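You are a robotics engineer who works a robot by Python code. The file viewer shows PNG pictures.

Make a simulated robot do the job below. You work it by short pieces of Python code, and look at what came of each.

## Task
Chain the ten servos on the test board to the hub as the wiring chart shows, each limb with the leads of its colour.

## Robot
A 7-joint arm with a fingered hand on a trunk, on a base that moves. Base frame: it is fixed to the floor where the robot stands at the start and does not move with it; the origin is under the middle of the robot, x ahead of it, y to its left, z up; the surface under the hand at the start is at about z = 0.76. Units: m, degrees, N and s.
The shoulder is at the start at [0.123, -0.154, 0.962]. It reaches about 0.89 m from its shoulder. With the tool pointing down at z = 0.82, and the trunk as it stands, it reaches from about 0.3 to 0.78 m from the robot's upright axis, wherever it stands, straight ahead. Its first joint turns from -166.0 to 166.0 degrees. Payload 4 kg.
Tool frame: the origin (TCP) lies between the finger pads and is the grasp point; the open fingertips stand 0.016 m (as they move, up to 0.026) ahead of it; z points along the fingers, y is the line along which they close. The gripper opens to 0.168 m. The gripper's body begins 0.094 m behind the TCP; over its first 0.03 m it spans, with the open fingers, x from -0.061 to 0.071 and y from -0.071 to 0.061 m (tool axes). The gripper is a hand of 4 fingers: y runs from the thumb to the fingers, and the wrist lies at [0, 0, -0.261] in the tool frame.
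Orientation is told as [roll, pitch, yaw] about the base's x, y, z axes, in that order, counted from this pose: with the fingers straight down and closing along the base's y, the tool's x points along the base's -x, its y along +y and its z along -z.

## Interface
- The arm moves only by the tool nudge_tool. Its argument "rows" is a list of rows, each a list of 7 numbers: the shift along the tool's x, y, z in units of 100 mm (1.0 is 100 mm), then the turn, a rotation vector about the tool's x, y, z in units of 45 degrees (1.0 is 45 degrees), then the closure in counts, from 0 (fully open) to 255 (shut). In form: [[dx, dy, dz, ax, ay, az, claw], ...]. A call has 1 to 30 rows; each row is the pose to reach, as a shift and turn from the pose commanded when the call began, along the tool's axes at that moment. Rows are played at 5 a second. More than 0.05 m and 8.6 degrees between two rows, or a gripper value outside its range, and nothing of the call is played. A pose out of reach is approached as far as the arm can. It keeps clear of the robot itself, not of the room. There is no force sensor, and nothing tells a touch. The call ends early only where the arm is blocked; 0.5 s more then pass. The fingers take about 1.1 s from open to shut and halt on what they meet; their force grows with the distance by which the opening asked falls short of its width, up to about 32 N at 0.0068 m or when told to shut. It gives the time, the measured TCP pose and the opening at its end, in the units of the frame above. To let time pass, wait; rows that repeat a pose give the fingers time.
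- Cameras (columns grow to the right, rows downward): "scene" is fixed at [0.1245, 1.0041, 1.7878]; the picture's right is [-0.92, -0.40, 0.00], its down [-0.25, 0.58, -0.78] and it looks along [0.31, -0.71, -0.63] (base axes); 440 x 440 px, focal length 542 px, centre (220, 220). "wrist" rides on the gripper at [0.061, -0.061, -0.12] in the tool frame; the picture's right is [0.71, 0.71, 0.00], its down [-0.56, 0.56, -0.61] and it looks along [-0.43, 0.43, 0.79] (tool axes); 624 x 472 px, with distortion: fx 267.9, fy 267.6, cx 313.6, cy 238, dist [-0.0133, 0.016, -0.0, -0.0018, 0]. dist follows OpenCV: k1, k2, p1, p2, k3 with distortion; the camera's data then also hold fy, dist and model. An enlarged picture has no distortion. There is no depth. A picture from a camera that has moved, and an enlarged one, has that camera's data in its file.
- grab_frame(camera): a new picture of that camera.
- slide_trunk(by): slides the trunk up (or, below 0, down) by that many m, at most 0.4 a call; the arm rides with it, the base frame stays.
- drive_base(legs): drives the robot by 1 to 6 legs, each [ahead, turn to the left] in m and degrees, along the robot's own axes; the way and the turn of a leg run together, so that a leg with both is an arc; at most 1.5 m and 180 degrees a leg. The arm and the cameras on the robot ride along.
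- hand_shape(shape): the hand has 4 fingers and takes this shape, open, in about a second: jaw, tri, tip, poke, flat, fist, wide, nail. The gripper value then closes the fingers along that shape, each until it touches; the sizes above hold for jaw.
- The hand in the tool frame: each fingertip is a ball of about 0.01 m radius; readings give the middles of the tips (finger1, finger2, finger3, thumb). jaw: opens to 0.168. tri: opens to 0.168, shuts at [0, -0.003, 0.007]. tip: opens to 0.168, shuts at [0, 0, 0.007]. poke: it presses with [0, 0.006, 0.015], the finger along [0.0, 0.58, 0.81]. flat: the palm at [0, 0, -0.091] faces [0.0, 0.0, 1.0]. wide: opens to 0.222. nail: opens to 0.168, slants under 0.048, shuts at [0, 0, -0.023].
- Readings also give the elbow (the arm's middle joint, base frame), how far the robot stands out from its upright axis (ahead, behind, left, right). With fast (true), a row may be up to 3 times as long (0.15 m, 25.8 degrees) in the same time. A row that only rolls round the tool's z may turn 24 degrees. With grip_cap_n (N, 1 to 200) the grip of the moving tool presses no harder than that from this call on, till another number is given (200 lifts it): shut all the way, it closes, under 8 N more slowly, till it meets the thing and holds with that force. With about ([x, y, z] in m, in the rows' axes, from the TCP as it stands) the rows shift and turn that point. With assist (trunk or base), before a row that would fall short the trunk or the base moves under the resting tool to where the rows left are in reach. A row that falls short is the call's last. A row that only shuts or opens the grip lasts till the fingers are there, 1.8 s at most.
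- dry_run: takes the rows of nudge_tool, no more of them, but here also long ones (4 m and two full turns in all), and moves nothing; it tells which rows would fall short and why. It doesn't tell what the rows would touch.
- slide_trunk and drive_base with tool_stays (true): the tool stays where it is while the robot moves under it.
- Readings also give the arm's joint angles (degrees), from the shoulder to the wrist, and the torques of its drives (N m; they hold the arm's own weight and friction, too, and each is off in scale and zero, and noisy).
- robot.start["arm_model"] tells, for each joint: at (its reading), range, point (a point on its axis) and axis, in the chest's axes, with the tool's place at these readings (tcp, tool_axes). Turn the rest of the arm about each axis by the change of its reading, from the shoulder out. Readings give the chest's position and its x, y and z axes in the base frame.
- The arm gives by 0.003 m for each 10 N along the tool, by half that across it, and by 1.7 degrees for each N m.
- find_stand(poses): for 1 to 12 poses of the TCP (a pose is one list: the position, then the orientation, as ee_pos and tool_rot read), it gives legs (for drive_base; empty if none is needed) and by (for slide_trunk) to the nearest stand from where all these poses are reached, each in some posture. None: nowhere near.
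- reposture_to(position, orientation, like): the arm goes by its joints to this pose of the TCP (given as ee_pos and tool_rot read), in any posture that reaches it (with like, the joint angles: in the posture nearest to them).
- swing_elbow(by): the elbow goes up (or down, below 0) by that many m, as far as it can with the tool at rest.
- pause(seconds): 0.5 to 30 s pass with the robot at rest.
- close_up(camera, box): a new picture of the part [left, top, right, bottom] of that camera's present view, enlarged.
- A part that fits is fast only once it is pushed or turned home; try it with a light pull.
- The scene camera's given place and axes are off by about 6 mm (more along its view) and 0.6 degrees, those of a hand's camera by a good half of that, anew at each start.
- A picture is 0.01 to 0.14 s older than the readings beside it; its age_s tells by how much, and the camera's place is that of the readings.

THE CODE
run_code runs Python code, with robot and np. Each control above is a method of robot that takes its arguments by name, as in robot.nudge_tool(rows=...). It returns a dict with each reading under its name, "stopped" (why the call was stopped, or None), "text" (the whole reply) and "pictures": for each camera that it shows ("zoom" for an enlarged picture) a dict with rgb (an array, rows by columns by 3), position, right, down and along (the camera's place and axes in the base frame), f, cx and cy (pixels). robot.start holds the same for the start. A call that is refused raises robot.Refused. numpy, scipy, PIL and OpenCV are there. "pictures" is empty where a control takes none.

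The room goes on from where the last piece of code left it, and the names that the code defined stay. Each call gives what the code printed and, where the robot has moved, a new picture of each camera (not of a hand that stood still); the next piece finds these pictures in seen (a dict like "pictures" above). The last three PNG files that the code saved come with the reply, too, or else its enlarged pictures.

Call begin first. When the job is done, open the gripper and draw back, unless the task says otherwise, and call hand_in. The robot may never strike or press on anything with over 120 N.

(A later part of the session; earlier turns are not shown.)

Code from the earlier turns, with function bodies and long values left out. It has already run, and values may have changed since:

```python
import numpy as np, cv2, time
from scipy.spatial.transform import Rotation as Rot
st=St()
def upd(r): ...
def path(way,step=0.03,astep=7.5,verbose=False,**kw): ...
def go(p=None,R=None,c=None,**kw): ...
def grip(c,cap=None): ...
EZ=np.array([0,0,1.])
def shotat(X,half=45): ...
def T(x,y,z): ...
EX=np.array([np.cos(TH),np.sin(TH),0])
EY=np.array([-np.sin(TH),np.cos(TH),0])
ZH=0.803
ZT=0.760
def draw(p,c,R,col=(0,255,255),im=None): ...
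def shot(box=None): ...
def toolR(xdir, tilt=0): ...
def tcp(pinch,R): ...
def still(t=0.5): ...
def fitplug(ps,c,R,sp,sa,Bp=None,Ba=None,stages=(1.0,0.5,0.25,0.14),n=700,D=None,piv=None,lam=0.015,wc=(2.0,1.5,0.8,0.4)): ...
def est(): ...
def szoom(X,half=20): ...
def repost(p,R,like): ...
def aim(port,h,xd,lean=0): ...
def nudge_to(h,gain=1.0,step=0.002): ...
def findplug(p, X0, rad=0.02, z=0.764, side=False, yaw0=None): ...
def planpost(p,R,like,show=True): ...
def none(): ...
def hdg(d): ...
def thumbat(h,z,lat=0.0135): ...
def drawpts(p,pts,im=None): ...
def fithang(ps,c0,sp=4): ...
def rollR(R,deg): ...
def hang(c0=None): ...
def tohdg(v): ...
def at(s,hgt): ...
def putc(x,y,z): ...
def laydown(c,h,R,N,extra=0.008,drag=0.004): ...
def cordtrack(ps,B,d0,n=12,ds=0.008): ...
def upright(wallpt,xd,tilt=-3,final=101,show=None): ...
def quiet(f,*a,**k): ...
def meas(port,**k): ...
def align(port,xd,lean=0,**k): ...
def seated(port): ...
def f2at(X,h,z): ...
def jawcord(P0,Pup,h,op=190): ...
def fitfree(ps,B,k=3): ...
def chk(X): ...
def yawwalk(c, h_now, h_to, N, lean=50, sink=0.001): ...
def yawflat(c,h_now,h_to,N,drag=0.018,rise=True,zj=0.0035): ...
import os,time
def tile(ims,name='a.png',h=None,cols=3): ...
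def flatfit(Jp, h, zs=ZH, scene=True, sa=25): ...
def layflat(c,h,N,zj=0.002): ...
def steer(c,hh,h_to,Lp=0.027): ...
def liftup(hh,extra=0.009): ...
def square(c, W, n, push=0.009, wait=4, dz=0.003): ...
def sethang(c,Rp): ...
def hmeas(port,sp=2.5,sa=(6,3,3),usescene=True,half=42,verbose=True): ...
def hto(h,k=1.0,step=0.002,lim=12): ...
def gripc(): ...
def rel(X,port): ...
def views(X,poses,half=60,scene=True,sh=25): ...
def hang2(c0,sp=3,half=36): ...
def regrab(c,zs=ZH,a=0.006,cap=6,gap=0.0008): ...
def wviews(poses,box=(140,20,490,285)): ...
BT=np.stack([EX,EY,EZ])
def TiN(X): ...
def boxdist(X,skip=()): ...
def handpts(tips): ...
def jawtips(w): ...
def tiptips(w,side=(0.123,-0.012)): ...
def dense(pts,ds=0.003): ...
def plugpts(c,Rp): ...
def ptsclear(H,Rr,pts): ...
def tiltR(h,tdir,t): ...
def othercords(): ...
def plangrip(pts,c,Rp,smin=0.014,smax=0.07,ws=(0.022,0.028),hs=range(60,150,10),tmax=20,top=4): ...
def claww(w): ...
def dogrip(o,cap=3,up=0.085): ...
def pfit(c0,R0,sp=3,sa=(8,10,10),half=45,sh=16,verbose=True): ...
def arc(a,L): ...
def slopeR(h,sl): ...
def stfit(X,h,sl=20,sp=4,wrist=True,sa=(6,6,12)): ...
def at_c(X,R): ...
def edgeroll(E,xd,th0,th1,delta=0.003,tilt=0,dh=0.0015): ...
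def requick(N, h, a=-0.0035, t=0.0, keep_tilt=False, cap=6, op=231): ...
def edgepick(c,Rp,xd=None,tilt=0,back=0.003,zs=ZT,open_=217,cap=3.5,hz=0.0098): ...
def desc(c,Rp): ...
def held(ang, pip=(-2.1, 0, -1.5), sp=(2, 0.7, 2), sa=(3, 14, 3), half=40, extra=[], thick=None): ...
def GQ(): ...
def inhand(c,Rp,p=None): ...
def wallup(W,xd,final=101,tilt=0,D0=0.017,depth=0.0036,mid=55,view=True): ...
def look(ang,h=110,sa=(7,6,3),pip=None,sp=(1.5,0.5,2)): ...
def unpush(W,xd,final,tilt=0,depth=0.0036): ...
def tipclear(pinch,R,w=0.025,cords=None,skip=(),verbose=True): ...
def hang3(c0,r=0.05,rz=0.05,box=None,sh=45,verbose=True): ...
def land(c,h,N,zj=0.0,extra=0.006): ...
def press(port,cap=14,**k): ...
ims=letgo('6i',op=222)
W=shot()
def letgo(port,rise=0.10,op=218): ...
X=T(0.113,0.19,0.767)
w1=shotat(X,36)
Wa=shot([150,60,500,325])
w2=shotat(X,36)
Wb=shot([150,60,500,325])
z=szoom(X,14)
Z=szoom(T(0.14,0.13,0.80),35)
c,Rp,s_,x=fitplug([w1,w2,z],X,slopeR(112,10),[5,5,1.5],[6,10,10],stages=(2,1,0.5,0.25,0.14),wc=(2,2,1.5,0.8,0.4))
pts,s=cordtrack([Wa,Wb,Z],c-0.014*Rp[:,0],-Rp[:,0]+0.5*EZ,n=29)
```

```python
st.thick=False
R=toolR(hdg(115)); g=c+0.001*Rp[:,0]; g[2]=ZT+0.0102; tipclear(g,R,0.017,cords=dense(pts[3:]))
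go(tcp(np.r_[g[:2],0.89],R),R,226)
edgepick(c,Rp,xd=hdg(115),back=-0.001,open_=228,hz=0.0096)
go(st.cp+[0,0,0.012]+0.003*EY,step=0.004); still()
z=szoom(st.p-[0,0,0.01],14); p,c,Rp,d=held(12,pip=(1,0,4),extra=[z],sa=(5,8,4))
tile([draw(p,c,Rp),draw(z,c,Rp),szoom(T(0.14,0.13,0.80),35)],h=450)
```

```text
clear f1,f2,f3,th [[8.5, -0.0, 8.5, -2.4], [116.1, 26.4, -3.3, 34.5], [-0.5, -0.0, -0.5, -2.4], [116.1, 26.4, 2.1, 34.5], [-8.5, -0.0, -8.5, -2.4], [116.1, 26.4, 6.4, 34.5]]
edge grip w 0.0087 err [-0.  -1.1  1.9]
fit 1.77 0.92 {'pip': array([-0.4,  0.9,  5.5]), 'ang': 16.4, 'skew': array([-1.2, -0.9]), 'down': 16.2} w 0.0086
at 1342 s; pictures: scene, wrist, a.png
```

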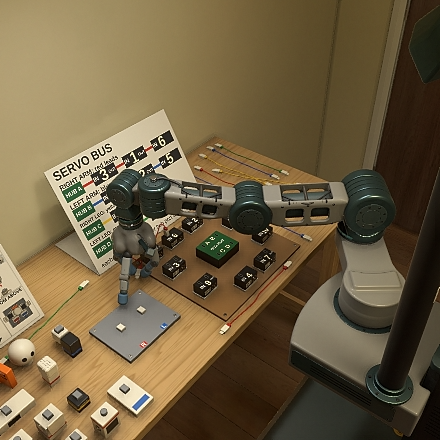

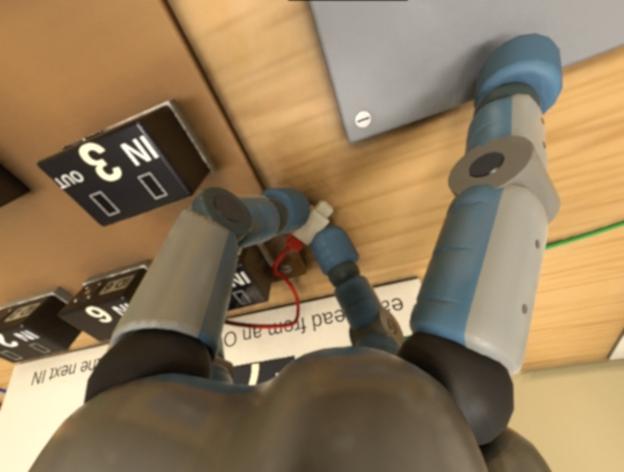

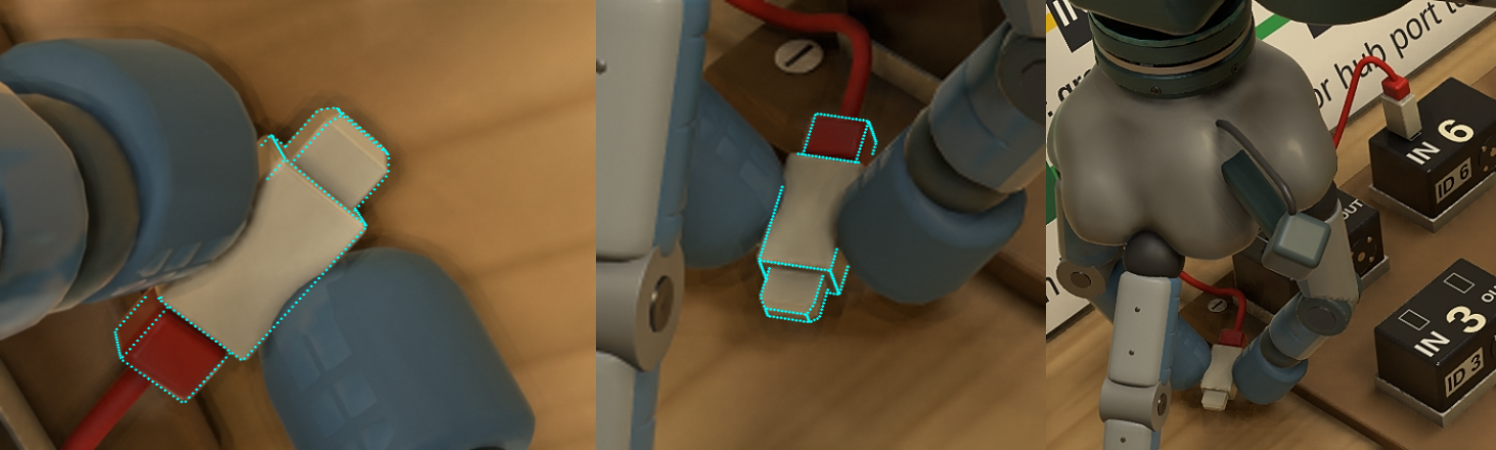

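```python
ZB=0.770
def station(E,xd,ov=0.003,zhi=None,over=0.008,op=222):
    # E: point on the board's edge (top); xd outward
    A=st.Rt[:,0]; yaw=np.degrees(np.arctan2(A[1],A[0])); R=toolR(hdg(tohdg(xd)+np.clip(yaw,-6,6)))
    Q=st.ct+st.Rt@np.array([-0.017,0,-0.0035*np.sign((st.R@st.Rt)[2,2])]); p=E-ov*xd+[0,0,0.0003]-R@Q
    lowest=min((p+R@(st.ct+st.Rt@np.array([a,0,t])))[2] for a,t in ((0.017,0.0011),(0.017,-0.0011),(0.01,0.004),(0.01,-0.004)))
    if lowest<ZT: p[2]+=ZT-lowest
    way=[] if zhi is None else [(np.r_[st.cp[:2],zhi],None,255,0.008),(np.r_[(p-over*xd)[:2],zhi],R,255,0.01)]
    way+=[(p-over*xd+[0,0,0.014],R,255,0.008),(p+[0,0,0.005],R,255,0.004),(None,None,255),(p-[0,0,0.0007],R,255,0.002),(None,None,255)]
    path(way,astep=5); still(); w=st.w; c0=st.p+st.R@st.ct; grip(op); still(1.0); print(' held till release',w)
    return stfit(np.r_[c0[:2],0.768],tohdg(xd),20,2.5)
c,Rp,ims=station(T(0.084,0.170,ZB),EY,zhi=0.85)
tile(ims+[szoom(T(0.14,0.13,0.80),35)],h=450)
```

```text
held till release 0.0086
 plug [0.0836 0.1851 0.7658] hdg 128.0 slope 15.9 roll 14.6 fit 1.46 0.84
at 1351 s; pictures: scene, wrist, a.png
```

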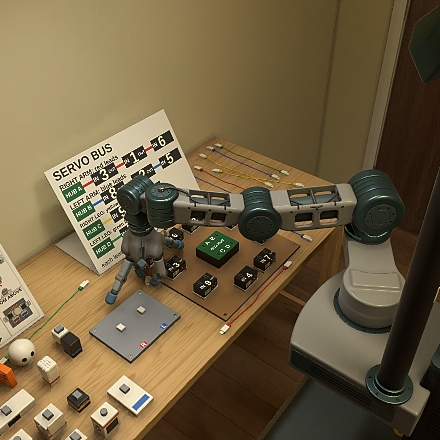

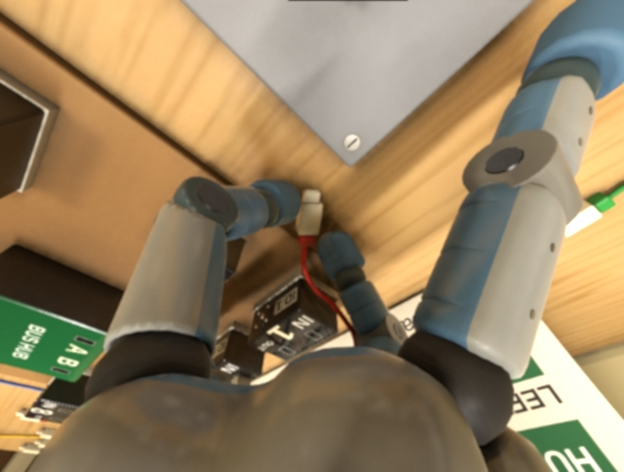

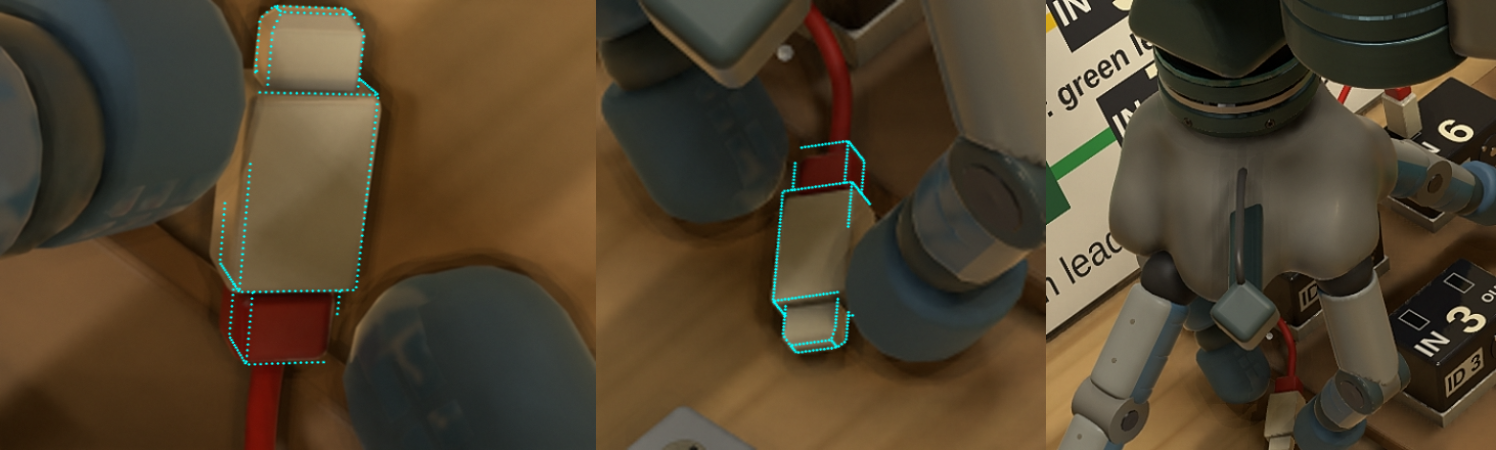

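```python
R=toolR(hdg(95)); g=c+0.001*Rp[:,0]; g[2]=ZT+0.0098; tipclear(g,R,0.02)
path([(tcp(g+[0,0,0.004],R),R,218,0.003),(tcp(g,R),R,218,0.003),(None,None,218)]); grip(255,cap=3.5); still(0.6); print(st.w,np.round(BT@(st.p-st.cp)*1000,1))
go(st.cp+[0,0,0.012]+0.004*EY,step=0.004); still()
c1,R1,ims=stfit(c+[0,0,0.012]+0.004*EY,112,12,2,sa=(8,8,14)); print(inhand(c1,R1),st.w)
tile(ims+[szoom(T(0.14,0.13,0.80),35)],h=450)
```

```text
clear f1,f2,f3,th [[8.1, -0.4, 1.7, -0.4], [-0.9, -0.4, -0.9, -0.4], [-8.9, -0.4, -8.9, -0.4]]
0.0081 [-0.4 -0.9  1.3]
 plug [0.0804 0.1945 0.7763] hdg 109.9 slope 8.1 roll 9.6 fit 1.37 0.9
{'pip': array([-7.6, -0.3,  5.4]), 'ang': 8.2, 'skew': array([-14.8,   7.4]), 'down': 8.1} 0.0082
at 1356 s; pictures: scene, wrist, a.png
```

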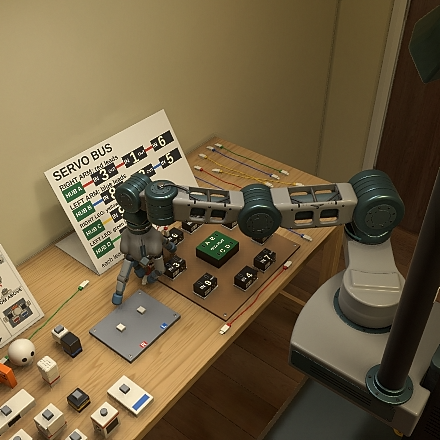

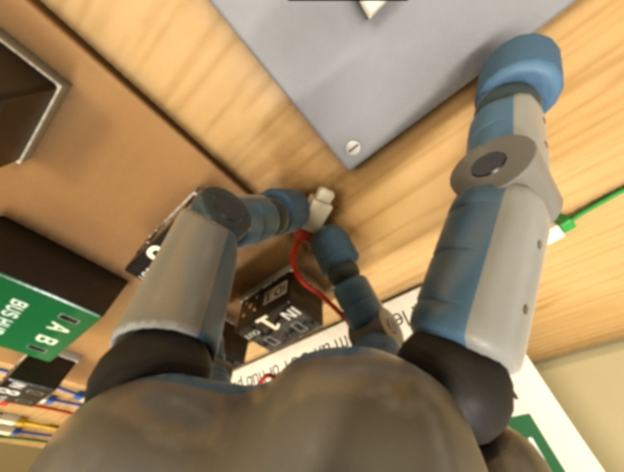

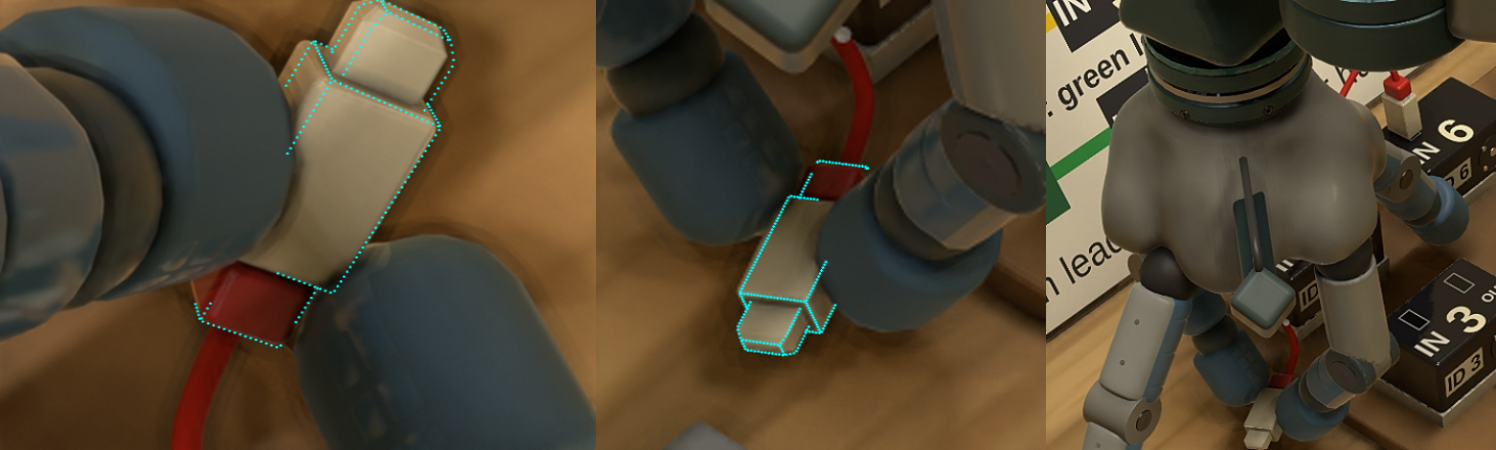

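```python
sethang(c1,R1); R=toolR(hdg(140)); Xc=T(-0.002,0.008,ZH+0.0055)
path([(np.r_[st.cp[:2],0.86],None,255,0.01),(T(0.02,0.10,0.86),None,255,0.014),(T(0.0,0.02,0.85),R,255,0.014),(at_c(Xc+[0,0,0.01],R),R,255,0.008),(at_c(Xc,R),R,255,0.003),(None,None,255)],astep=6); still()
print(st.w); z0=szoom(T(0.08,0.07,0.82),40); grip(205); still(); go(st.cp+[0,0,0.04],step=0.01); still()
w=shotat(Xc,60); c,Rp=findplug(w,Xc,0.03,ZH+0.004)
tile([z0,draw(w,c,Rp),szoom(T(0.08,0.07,0.82),40)],h=450)
```

```text
0.0082
plug at [0.0149 0.0206 0.8069] heading in table frame -159.0 fit 0.5 1.27 0.67
at 1367 s; pictures: scene, wrist, a.png
```

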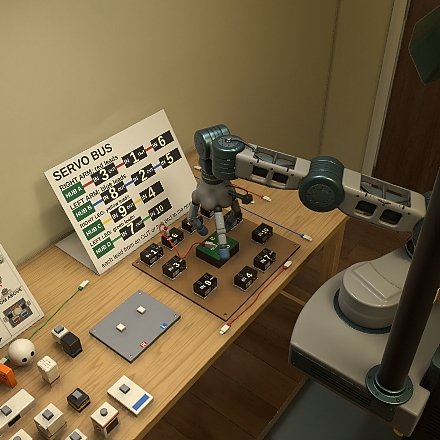

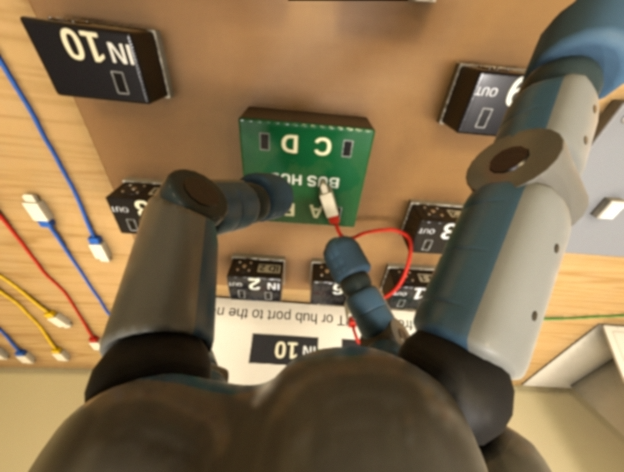

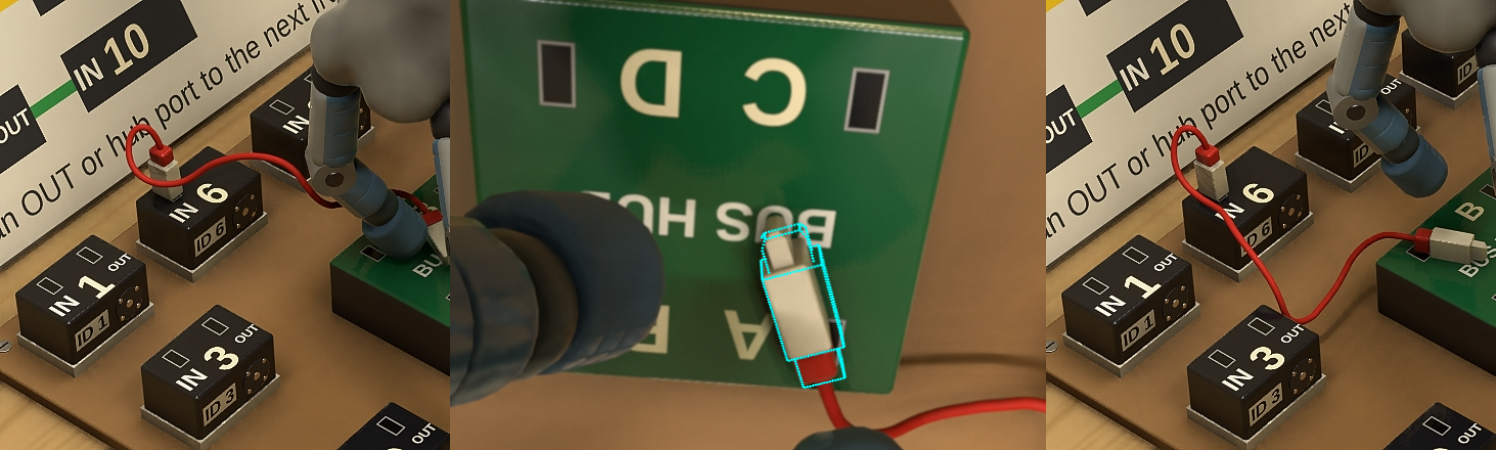

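```python
def sidefit(X,h,zs,sp=3):
    X=np.r_[X[:2],zs+0.006]; ps=[shotat(X,36),szoom(X,14)]; Rs=slopeR(h,0)@Rot.from_rotvec([np.pi/2,0,0]).as_matrix()
    c,Rp,s_,x=fitplug(ps,X,Rs,[sp,sp,0.7],[8,8,6],stages=(1.5,0.8,0.4,0.14)); desc(c,Rp); print('  fit',round(s_,2),round(st.cc,2)); st.fit=s_
    return c,Rp,[draw(p,c,Rp) for p in ps]
go(T(0.012,0.02,0.875),toolR(hdg(160))); still()
c,Rp,ims=sidefit(c,201,ZH)
h=tohdg(Rp[:,0])%360; R=toolR(hdg(h)); g=c-0.004*Rp[:,0]; g[2]=ZH+0.0103
Wa=shot([150,60,500,325]); Z=szoom(T(0.08,0.06,0.82),35); go(T(0.02,0.03,0.90),R); still(); Wb=shot([150,60,500,325])
pts,s=cordtrack([Wa,Wb,Z],c-0.014*Rp[:,0],-Rp[:,0],n=28); print(np.round(TiN(pts[::3]),3))
for hh in (h-20,h-10,h,h+10): print(round(hh)); tipclear(g,toolR(hdg(hh)),0.02,cords=dense(pts[3:]))
tile(ims+[drawpts(p,pts) for p in (Wa,Wb,Z)],h=400)
```

```text
plug [0.0126 0.019  0.8089] hdg -158.4 slope 0.1 width elev 84.8 normal elev -5.2
  fit 1.68 0.9
[[0.026 0.024 0.809]
 [0.047 0.035 0.806]
 [0.048 0.056 0.799]
 [0.047 0.079 0.792]
 [0.051 0.096 0.802]
 [0.066 0.093 0.82 ]
 [0.089 0.087 0.825]
 [0.11  0.077 0.822]
 [0.133 0.074 0.823]
 [0.145 0.065 0.84 ]]
182
 clear f1,f2,f3,th [[18.7, 0.1, 17.4, 0.1], [118.2, 20.5, 26.9, 34.4], [15.0, 0.1, 9.6, 0.1], [118.2, 20.5, 30.6, 34.4], [20.8, 0.1, 1.6, 0.1], [116.6, 20.5, 35.7, 34.4]]
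192
 clear f1,f2,f3,th [[21.0, 0.1, -3.7, 0.1], [118.9, 23.8, 7.3, 31.9], [19.7, 0.1, -2.1, 0.1], [118.9, 23.8, 16.1, 31.9], [25.5, 0.1, 1.6, 0.1], [118.0, 23.8, 22.7, 31.9]]
202
 clear f1,f2,f3,th [[20.7, 0.1, -3.6, 0.1], [119.2, 26.9, -0.7, 29.2], [20.4, 0.1, -3.3, 0.1], [119.2, 26.9, 2.6, 29.2], [26.2, 0.1, 1.6, 0.1], [118.7, 26.9, 7.6, 29.2]]
212
 clear f1,f2,f3,th [[25.3, 0.1, 15.4, 0.1], [119.2, 29.8, 3.8, 26.2], [27.4, 0.1, 11.7, 0.1], [119.2, 29.8, -9.7, 26.2], [19.1, 0.1, 4.2, 0.1], [118.6, 29.8, -3.7, 26.2]]
at 1371 s; pictures: scene, wrist, a.png
```

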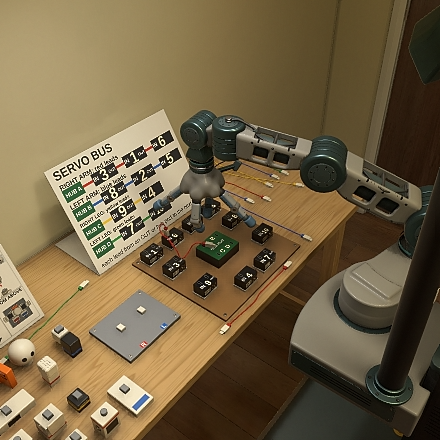

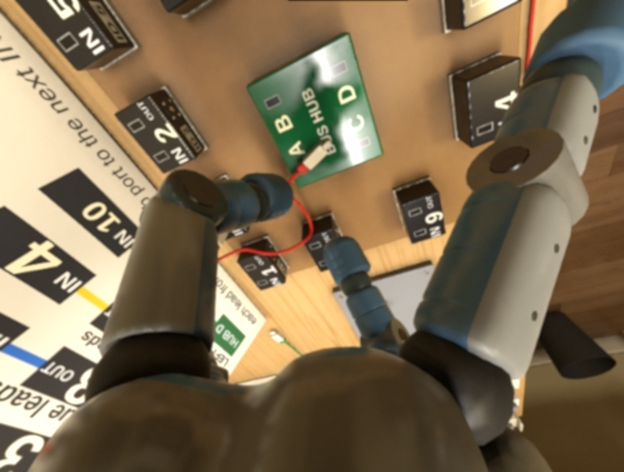

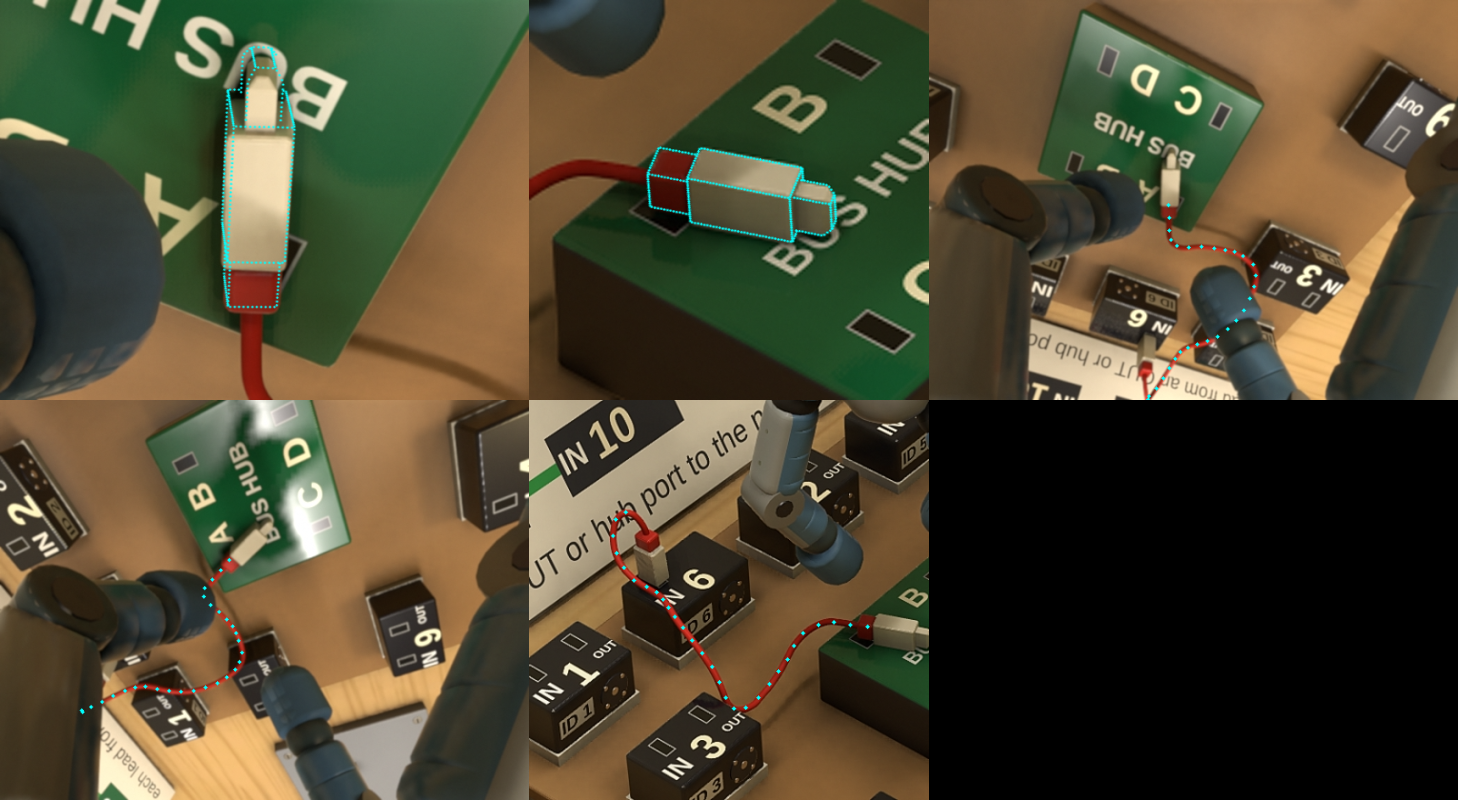

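```python
def besttip(g,h,w,cords=None,dh=15,tilts=(-4,0,4,8,12),sides=2,top=3,skip=()):
    out=[]
    for d in range(-dh,dh+1,3):
        for t in tilts:
            r=tipclear(g,toolR(hdg(h+d),t),w,cords if cords is not None else np.zeros((1,3)),skip,False)
            b=r[0:2*sides:2][:,[0,2]].min(); k=r[1:2*sides:2].min(); pb=r[0][[1,3]].min()
            out.append((min(b,5)*2+min(k,4)*0.5+min(pb,0)*3-abs(d)*0.35-abs(t)*0.15,round(h+d),t,b,k,pb))
    out.sort(reverse=True); print(' best',[tuple(round(float(x),1) for x in o) for o in out[:top]]); return out[0][1],out[0][2]
hh,t=besttip(g,h,0.02,dense(pts[3:]))
R=toolR(hdg(hh),t); tipclear(g,R,0.02,dense(pts[3:]))
go(tcp(g+[0,0,0.07],R),R,223)
path([(tcp(g+[0,0,0.02],R),R,223,0.01),(tcp(g-[0,0,0.0012],R),R,223,0.004),(None,None,223)]); still(); print(np.round(BT@(st.p-st.cp)*1000,1))
go(st.cp+[0,0,0.0005]); grip(255,cap=4); still(0.6); print(st.w,np.round(BT@(st.p-st.cp)*1000,1))
go(st.cp+[0,0,0.02],step=0.004); still()
z=szoom(st.p-[0,0,0.01],14); p,c,Rp,d=held(-t,pip=(-4,0,4.5),extra=[z],thick=True,sa=(5,5,8))
tile([draw(p,c,Rp),draw(z,c,Rp),szoom(T(0.08,0.06,0.82),35)],h=450)
```

```text
best [(9.8, 205.0, 8.0, 5.0, 6.8, 0.1), (8.7, 208.0, 8.0, 9.0, 5.9, 0.1), (8.1, 208.0, 12.0, 5.6, 13.1, 0.1)]
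 clear f1,f2,f3,th [[7.1, 0.1, 11.8, 0.1], [122.2, 27.9, 7.4, 28.2], [15.8, 0.1, 5.5, 0.1], [122.2, 27.9, 8.1, 28.2], [21.1, 0.1, 12.4, 0.1], [118.1, 27.9, 6.5, 28.2]]
[-0.4 -0.9 11. ]
0.0002 [-1.4 -0.9 11.3]
fit 0.33 -0.51 {'pip': array([-4.1, -0.7,  8.9]), 'ang': 1.7, 'skew': array([-6.5, -3.3]), 'down': 8.9} w 0.0002
at 1379 s; pictures: scene, wrist, a.png
```

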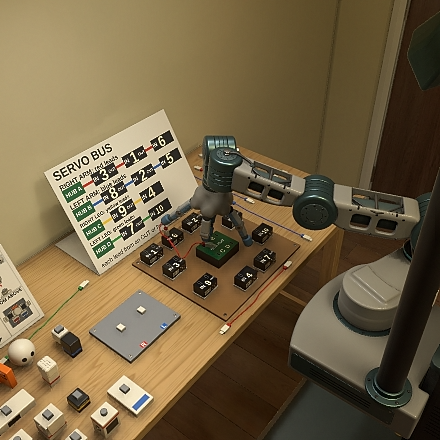

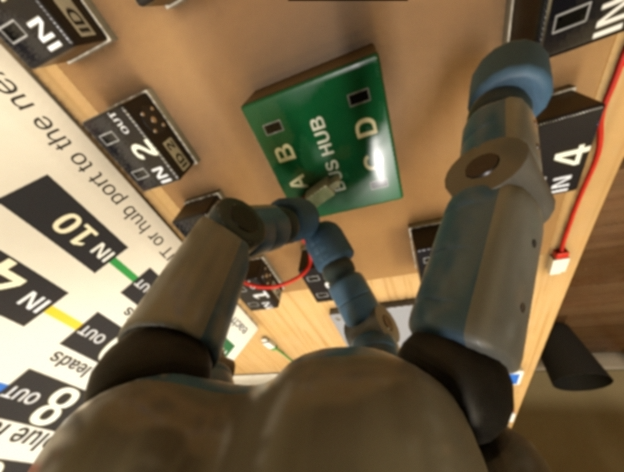

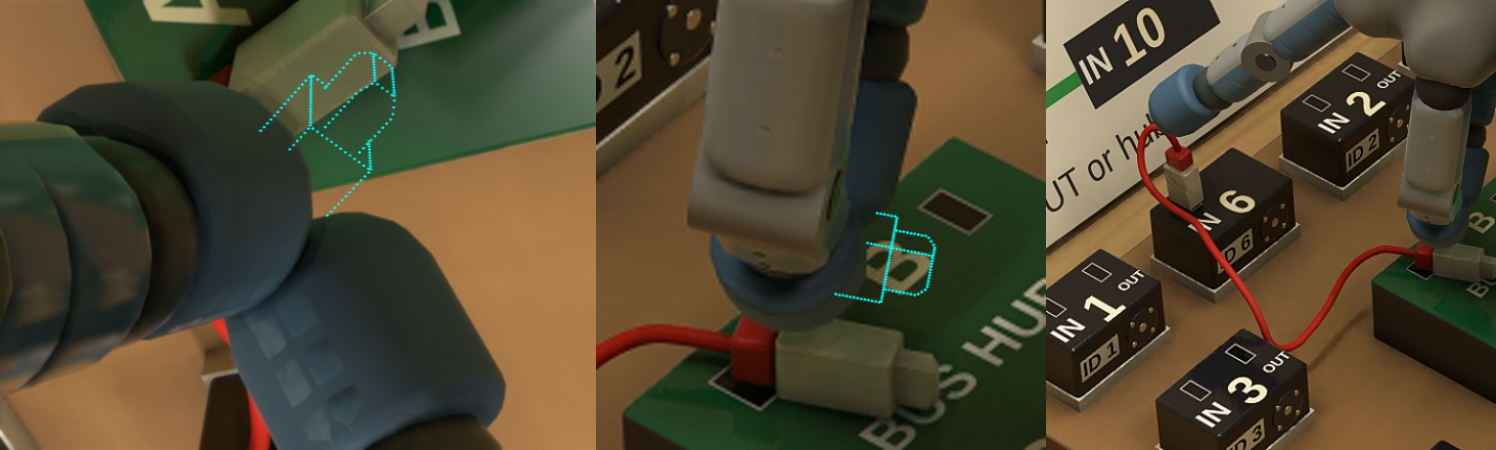

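```python
grip(223); go(st.cp+[0,0,0.05],step=0.012); still(); p0=st.p.copy()
r=robot.swing_elbow(by=0.25); upd(r); print(r['text']); print((st.p-p0)*1000)
```

```text
time: 1382.4
ee_pos: [0.5797, 0.027, 0.8983]
tool_rot: [-0.4, -7.3, 9.8]
grip_width: 0.0199
shape: tip
fingertips: [[0.1234, 0.0004, -0.0127], [0.0008, 0.0204, 0.0074], [-0.1239, -0.0003, -0.0133], [-0.0009, -0.0202, 0.0073]]
joint angles: [105.9, -133.1, 65.5, 17.4, 67.4, 89.4, -154.9]
joint torques: [0.51, 0.98, -15.25, -7.19, -0.26, -0.09, -0.14]
elbow: [0.3026, 0.0432, 1.0952]
out of reach, approached as far as the arm can: row 1
trunk travel left (down, up): [-0.5, 0.09]
robot x, y, heading: [0.0828, 0.1436, -14.8]
stands out: [0.637, 0.255, 0.267, 0.267]
chest position: [0.0833, 0.1453, 1.0152]
chest axes: [[0.9661, -0.2582, 0.0], [0.2582, 0.9661, 0.0], [0.0, 0.0, 1.0]]
[ 0.   0.  -0.1]
at 1382 s; pictures: scene, wrist
```

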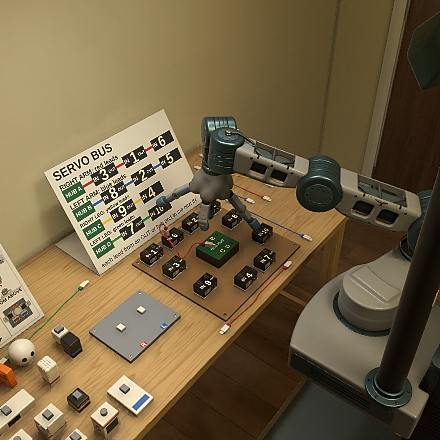

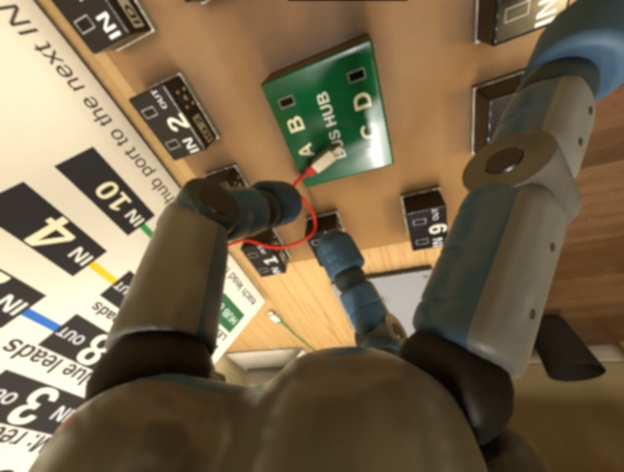

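```python
go(T(0.0,0.02,0.99),toolR(hdg(170)),step=0.02); still(); print(st.r['joint angles'])
q2,e,dev=planpost(T(0.0,0.02,0.99),toolR(hdg(170)),[44,-80,10,95,0,75,-50])
if dev[:,2].min()>0.9 and dev[:,0].max()<0.12:
    repost(T(0.0,0.02,0.99),toolR(hdg(170)),q2)
```

```text
[66.2, -100.6, 29.9, 61.0, 66.7, 89.7, -111.8]
[ 44.  -66.5   3.8  98.8  -0.   77.4 -57. ] 5.059910342256123e-07 range [ 0.     -0.0001  0.99  ] [0.0229 0.0213 1.0038]
repost None [-0.2913  1.1261 -0.4   ] [85.3, -108.5, 32.2, 68.0, 0.5, 79.9, -57.0] 1386.5
at 1387 s; pictures: scene, wrist
```

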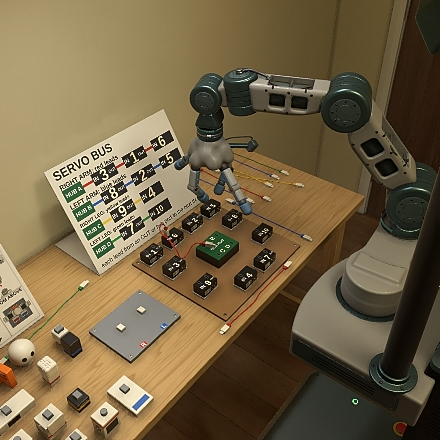

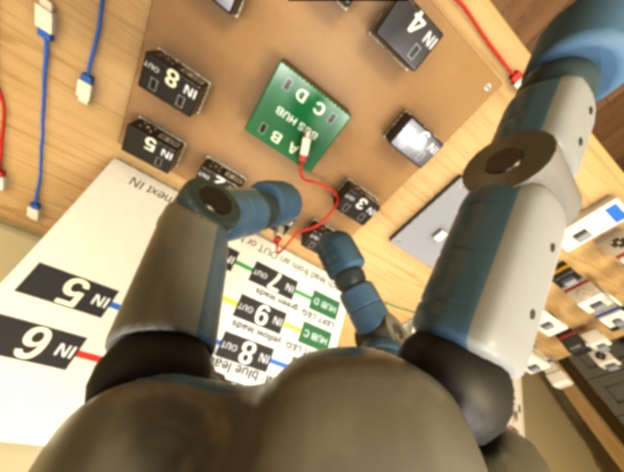

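```python
q2,e,dev=planpost(T(0.0,0.02,0.99),toolR(hdg(170)),[35,-60,3,98,0,77,-57])
repost(T(0.0,0.02,0.99),toolR(hdg(170)),q2); print(st.r['text'])
```

```text
[ 35.  -55.3   0.5 111.5   0.   68.  -59.3] 5.533019395250759e-08 range [0.     0.0065 0.9893] [0.0146 0.02   0.9986]
repost None [ 0.2087  0.9261 -0.3   ] [74.4, -98.6, 24.5, 80.6, 0.1, 75.1, -55.6] 1388.5
time: 1388.5
ee_pos: [0.5649, 0.0318, 0.9897]
tool_rot: [0.0, 0.0, -25.3]
grip_width: 0.0199
shape: tip
fingertips: [[0.1234, 0.0004, -0.0127], [0.0008, 0.0204, 0.0074], [-0.1239, -0.0003, -0.0133], [-0.0009, -0.0202, 0.0073]]
joint angles: [74.4, -98.6, 24.5, 80.6, 0.1, 75.1, -55.6]
joint torques: [0.95, 1.09, -11.6, -8.0, -0.18, 0.06, -0.13]
elbow: [0.2814, -0.0147, 1.2867]
trunk travel left (down, up): [-0.547, 0.043]
robot x, y, heading: [0.0828, 0.1436, -14.8]
stands out: [0.631, 0.255, 0.267, 0.267]
chest position: [0.0827, 0.1451, 1.0659]
chest axes: [[0.9661, -0.2582, 0.0], [0.2582, 0.9661, 0.0], [0.0, 0.0, 1.0]]
at 1389 s; pictures: scene, wrist
```

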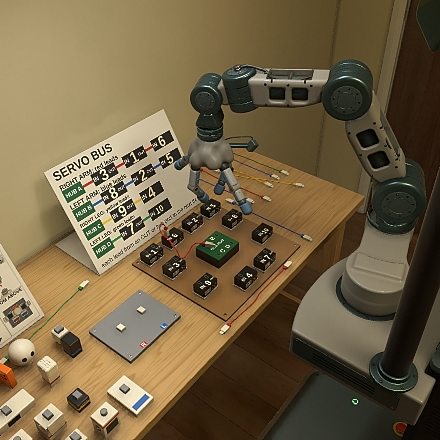

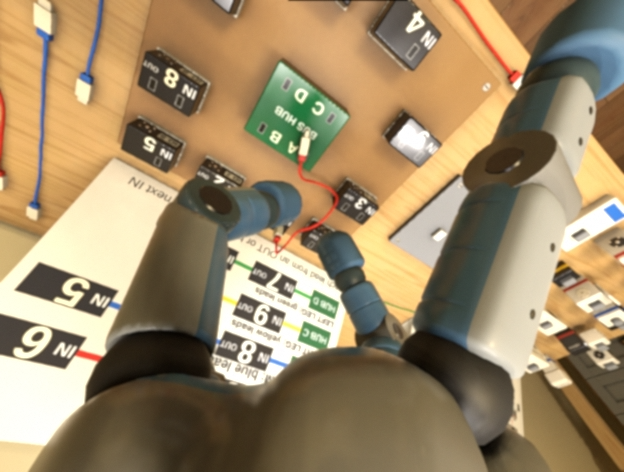

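```python
JR=np.array(robot.start['arm_model']['range'])
_path=path
def path(way,step=0.03,astep=7.5,verbose=False,**kw):
    r=_path(way,step,astep,verbose,**kw); q=np.array(r['joint angles'])
    if (np.minimum(q-JR[:,0],JR[:,1]-q).min()<8 or abs(q[4])>50) and time.time()-getattr(st,'tw',0)>5: print('  JOINTS',q); st.tw=time.time()
    return r
def touchdown(g,R,cl,press=0.0012,back=0.0005,up=0.02):
    path([(tcp(g+[0,0,up],R),R,cl,0.012),(tcp(g-[0,0,press],R),R,cl,0.004),(None,None,cl)]); still(); e=BT@(st.p-st.cp)*1000
    assert np.abs(e).max()<4.5,('blocked',e)
    go(st.cp+[0,0,back]); return e
go(T(0.012,0.02,0.875),toolR(hdg(160))); still()
c,Rp,ims=sidefit(T(0.0126,0.019,0.8089),201,ZH); g=c-0.004*Rp[:,0]; g[2]=ZH+0.0103
go(st.cp+[0,0,0.02]); R=toolR(hdg(205),8); go(tcp(g+[0,0,0.07],R),R,223)
e=touchdown(g,R,223); grip(255,cap=4); still(0.6); print(e,st.w,np.round(BT@(st.p-st.cp)*1000,1),st.r['joint angles'])
go(st.cp+[0,0,0.02],step=0.004); still()
z=szoom(st.p-[0,0,0.01],14); p,c,Rp,d=held(-8,pip=(-4,0,4.5),extra=[z],thick=True,sa=(5,5,8))
tile([draw(p,c,Rp),draw(z,c,Rp),szoom(T(0.08,0.06,0.82),35)],h=450)
```

```text
plug [0.0127 0.0189 0.8085] hdg -158.1 slope -0.1 width elev 88.6 normal elev -1.4
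  fit 1.72 0.91
[-0.8859 -0.3732  2.5633] 0.0076 [-0.2 -0.3  1.5] [82.2, -104.5, 39.3, 94.0, -0.5, 38.5, -91.8]
fit 1.85 0.59 {'pip': array([-4.6, -0.3,  6. ]), 'ang': -8.2, 'skew': array([0.9, 3.1]), 'down': -0.2} w 0.0017
at 1400 s; pictures: scene, wrist, a.png
```

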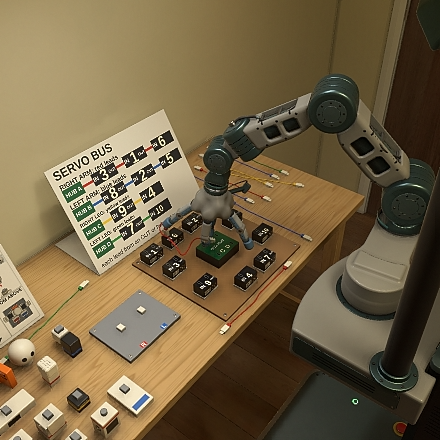

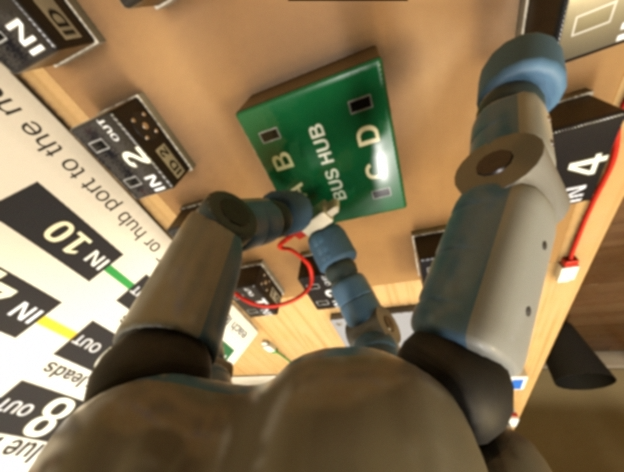

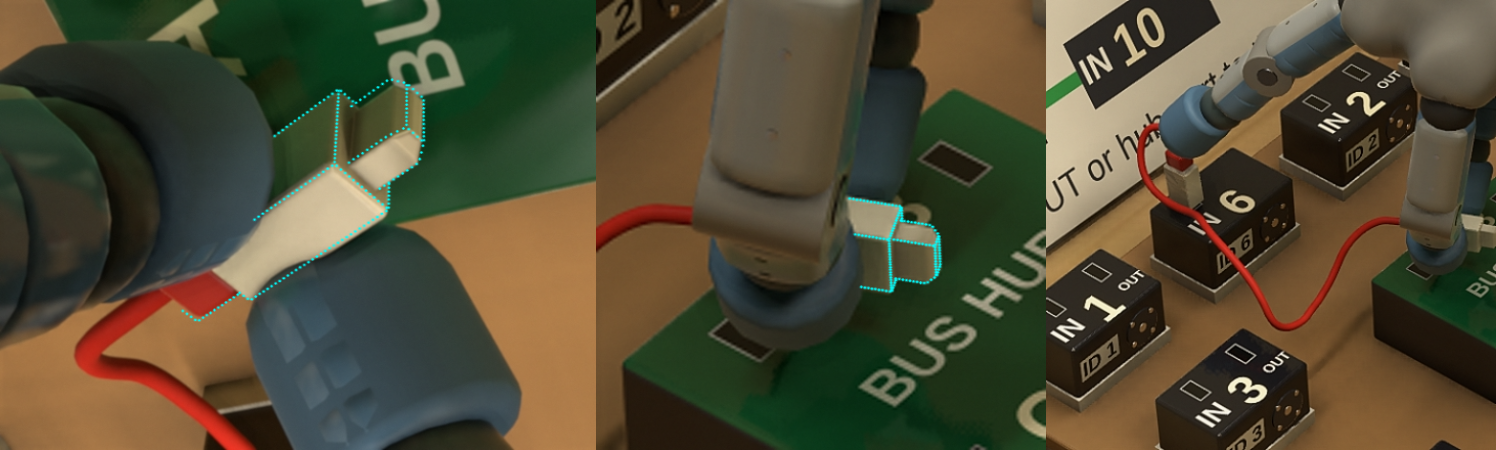

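```python
xd=hdg(225); V=T(-0.0395,-0.0447,ZH)-0.0012*xd; R=toolR(xd,8)
def Pz(z,R=R): return tcp(V+[0,0,z],R)
path([(Pz(0.03),R,255,0.01),(Pz(0.0135),R,255,0.004),(None,None,255),(Pz(0.011),R,255,0.002)]); still(); print(np.round(BT@(st.p-st.cp)*1000,1),st.w)
grip(255,cap=1.5)
for z in (0.009,0.007,0.005,0.003):
    go(Pz(z)); still(); print(z,np.round(BT@(st.p-st.cp)*1000,1),st.w,np.round(st.tips[[1,3]]*1000,1).tolist())
z1=szoom(V,14); grip(255,cap=4)
go(Pz(0.03),step=0.004); still()
z=szoom(st.p-[0,0,0.01],14); p,c,Rp,d=held(-8,pip=(-4.6,0,3.5),extra=[z],sa=(5,8,5),sp=(1.5,0.7,2.5))
tile([z1,draw(p,c,Rp),draw(z,c,Rp)],h=450)
```

```text
[-0.6  0.7  0.5] 0.0023
0.009 [0.9 1.6 2.5] 0.0017 [[-0.4, 12.1, 7.5], [-0.6, -11.5, 7.3]]
0.007 [ 0.7  0.8 -0.9] 0.0017 [[-0.4, 12.1, 7.5], [0.8, -12.0, 8.4]]
0.005 [-0.2 -1.4  1. ] 0.0016 [[-0.4, 12.1, 7.5], [0.8, -12.0, 8.4]]
0.003 [-1.6  0.  -0.1] 0.0016 [[-0.4, 12.1, 7.5], [0.8, -12.0, 8.4]]
fit 1.84 0.72 {'pip': array([-3.3,  0.7, -1.5]), 'ang': -9.6, 'skew': array([ 0.8, -1.1]), 'down': -1.6} w 0.0033
at 1412 s; pictures: scene, wrist, a.png
```

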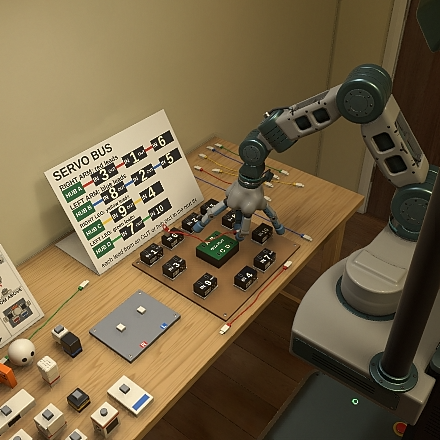

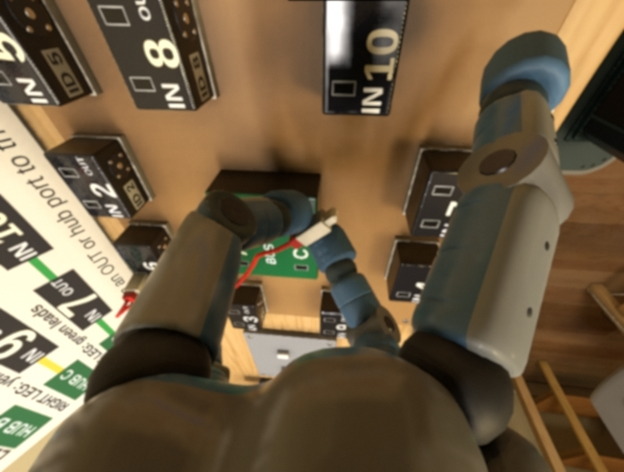

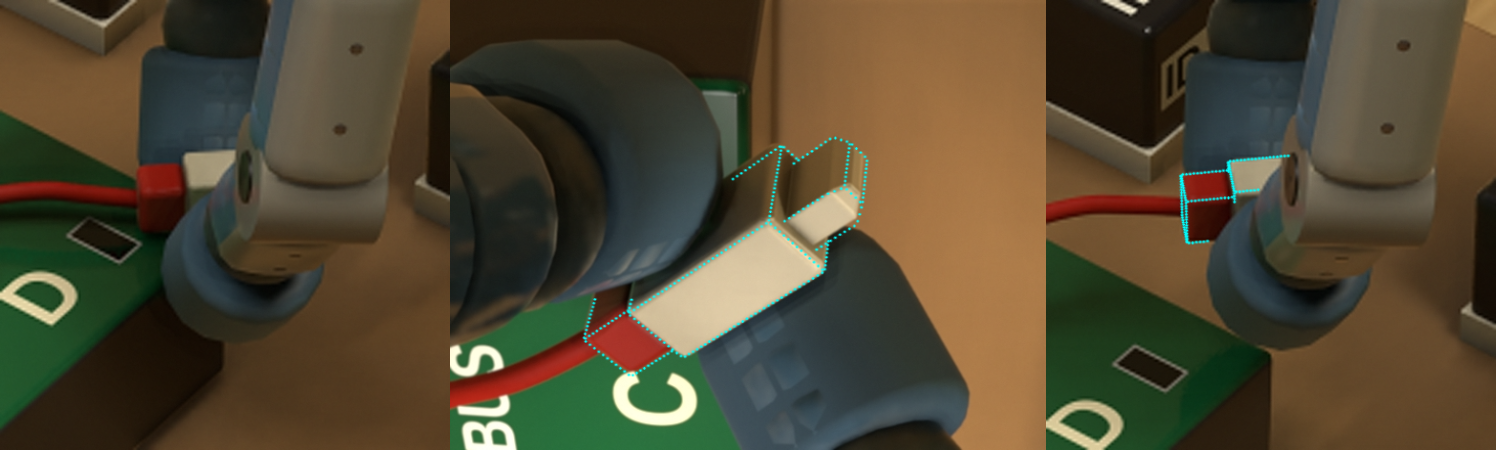

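```python
def croll(V,xd,th1,tilt=8,delta=0.004):
    R=toolR(xd,tilt); pp=st.d['pip']/1000; L=0.017+pp[0]-delta; h=pp[2]+(0.0045 if st.thick else 0.0035); th0=st.d['ang']+tilt
    def P(th,hh): t=np.radians(th); return tcp(V+L*(np.cos(t)*xd-np.sin(t)*EZ)+hh*(np.sin(t)*xd+np.cos(t)*EZ),R)
    way=[(P(th0,h)+[0,0,0.012],R,255,0.008),(P(th0,h+0.002),R,255,0.004),(None,None,255)]
    n=max(3,int((th1-th0)/5)); way+=[(P(t,h),R,255) for t in np.linspace(th0,th1,n)]
    path(way); still(); print(' roll err',np.round(BT@(st.p-st.cp)*1000,1),st.w); z=szoom(V,14)
    path([(st.cp+0.004*xd+[0,0,0.002],None,255,0.002),(st.cp+0.004*xd+[0,0,0.035],None,255,0.008)]); return z
z1=croll(T(-0.0395,-0.0447,ZH),xd,62)
go(T(0.0,-0.02,0.86),toolR(hdg(190)),step=0.01,astep=5)
ims=look(42,None,sa=(5,12,4),sp=(2,0.5,2)); tile([z1]+ims+[szoom(T(0.08,0.06,0.82),35)],h=450,cols=4)
```

```text
roll err [ 0.5 -0.3  0.5] 0.0
fit 0.63 -0.57 {'pip': array([-3.1, -0.9,  1.4]), 'ang': 21.4, 'skew': array([ -8.8, -11.4]), 'down': 21.2} w 0.0
at 1421 s; pictures: scene, wrist, a.png
```

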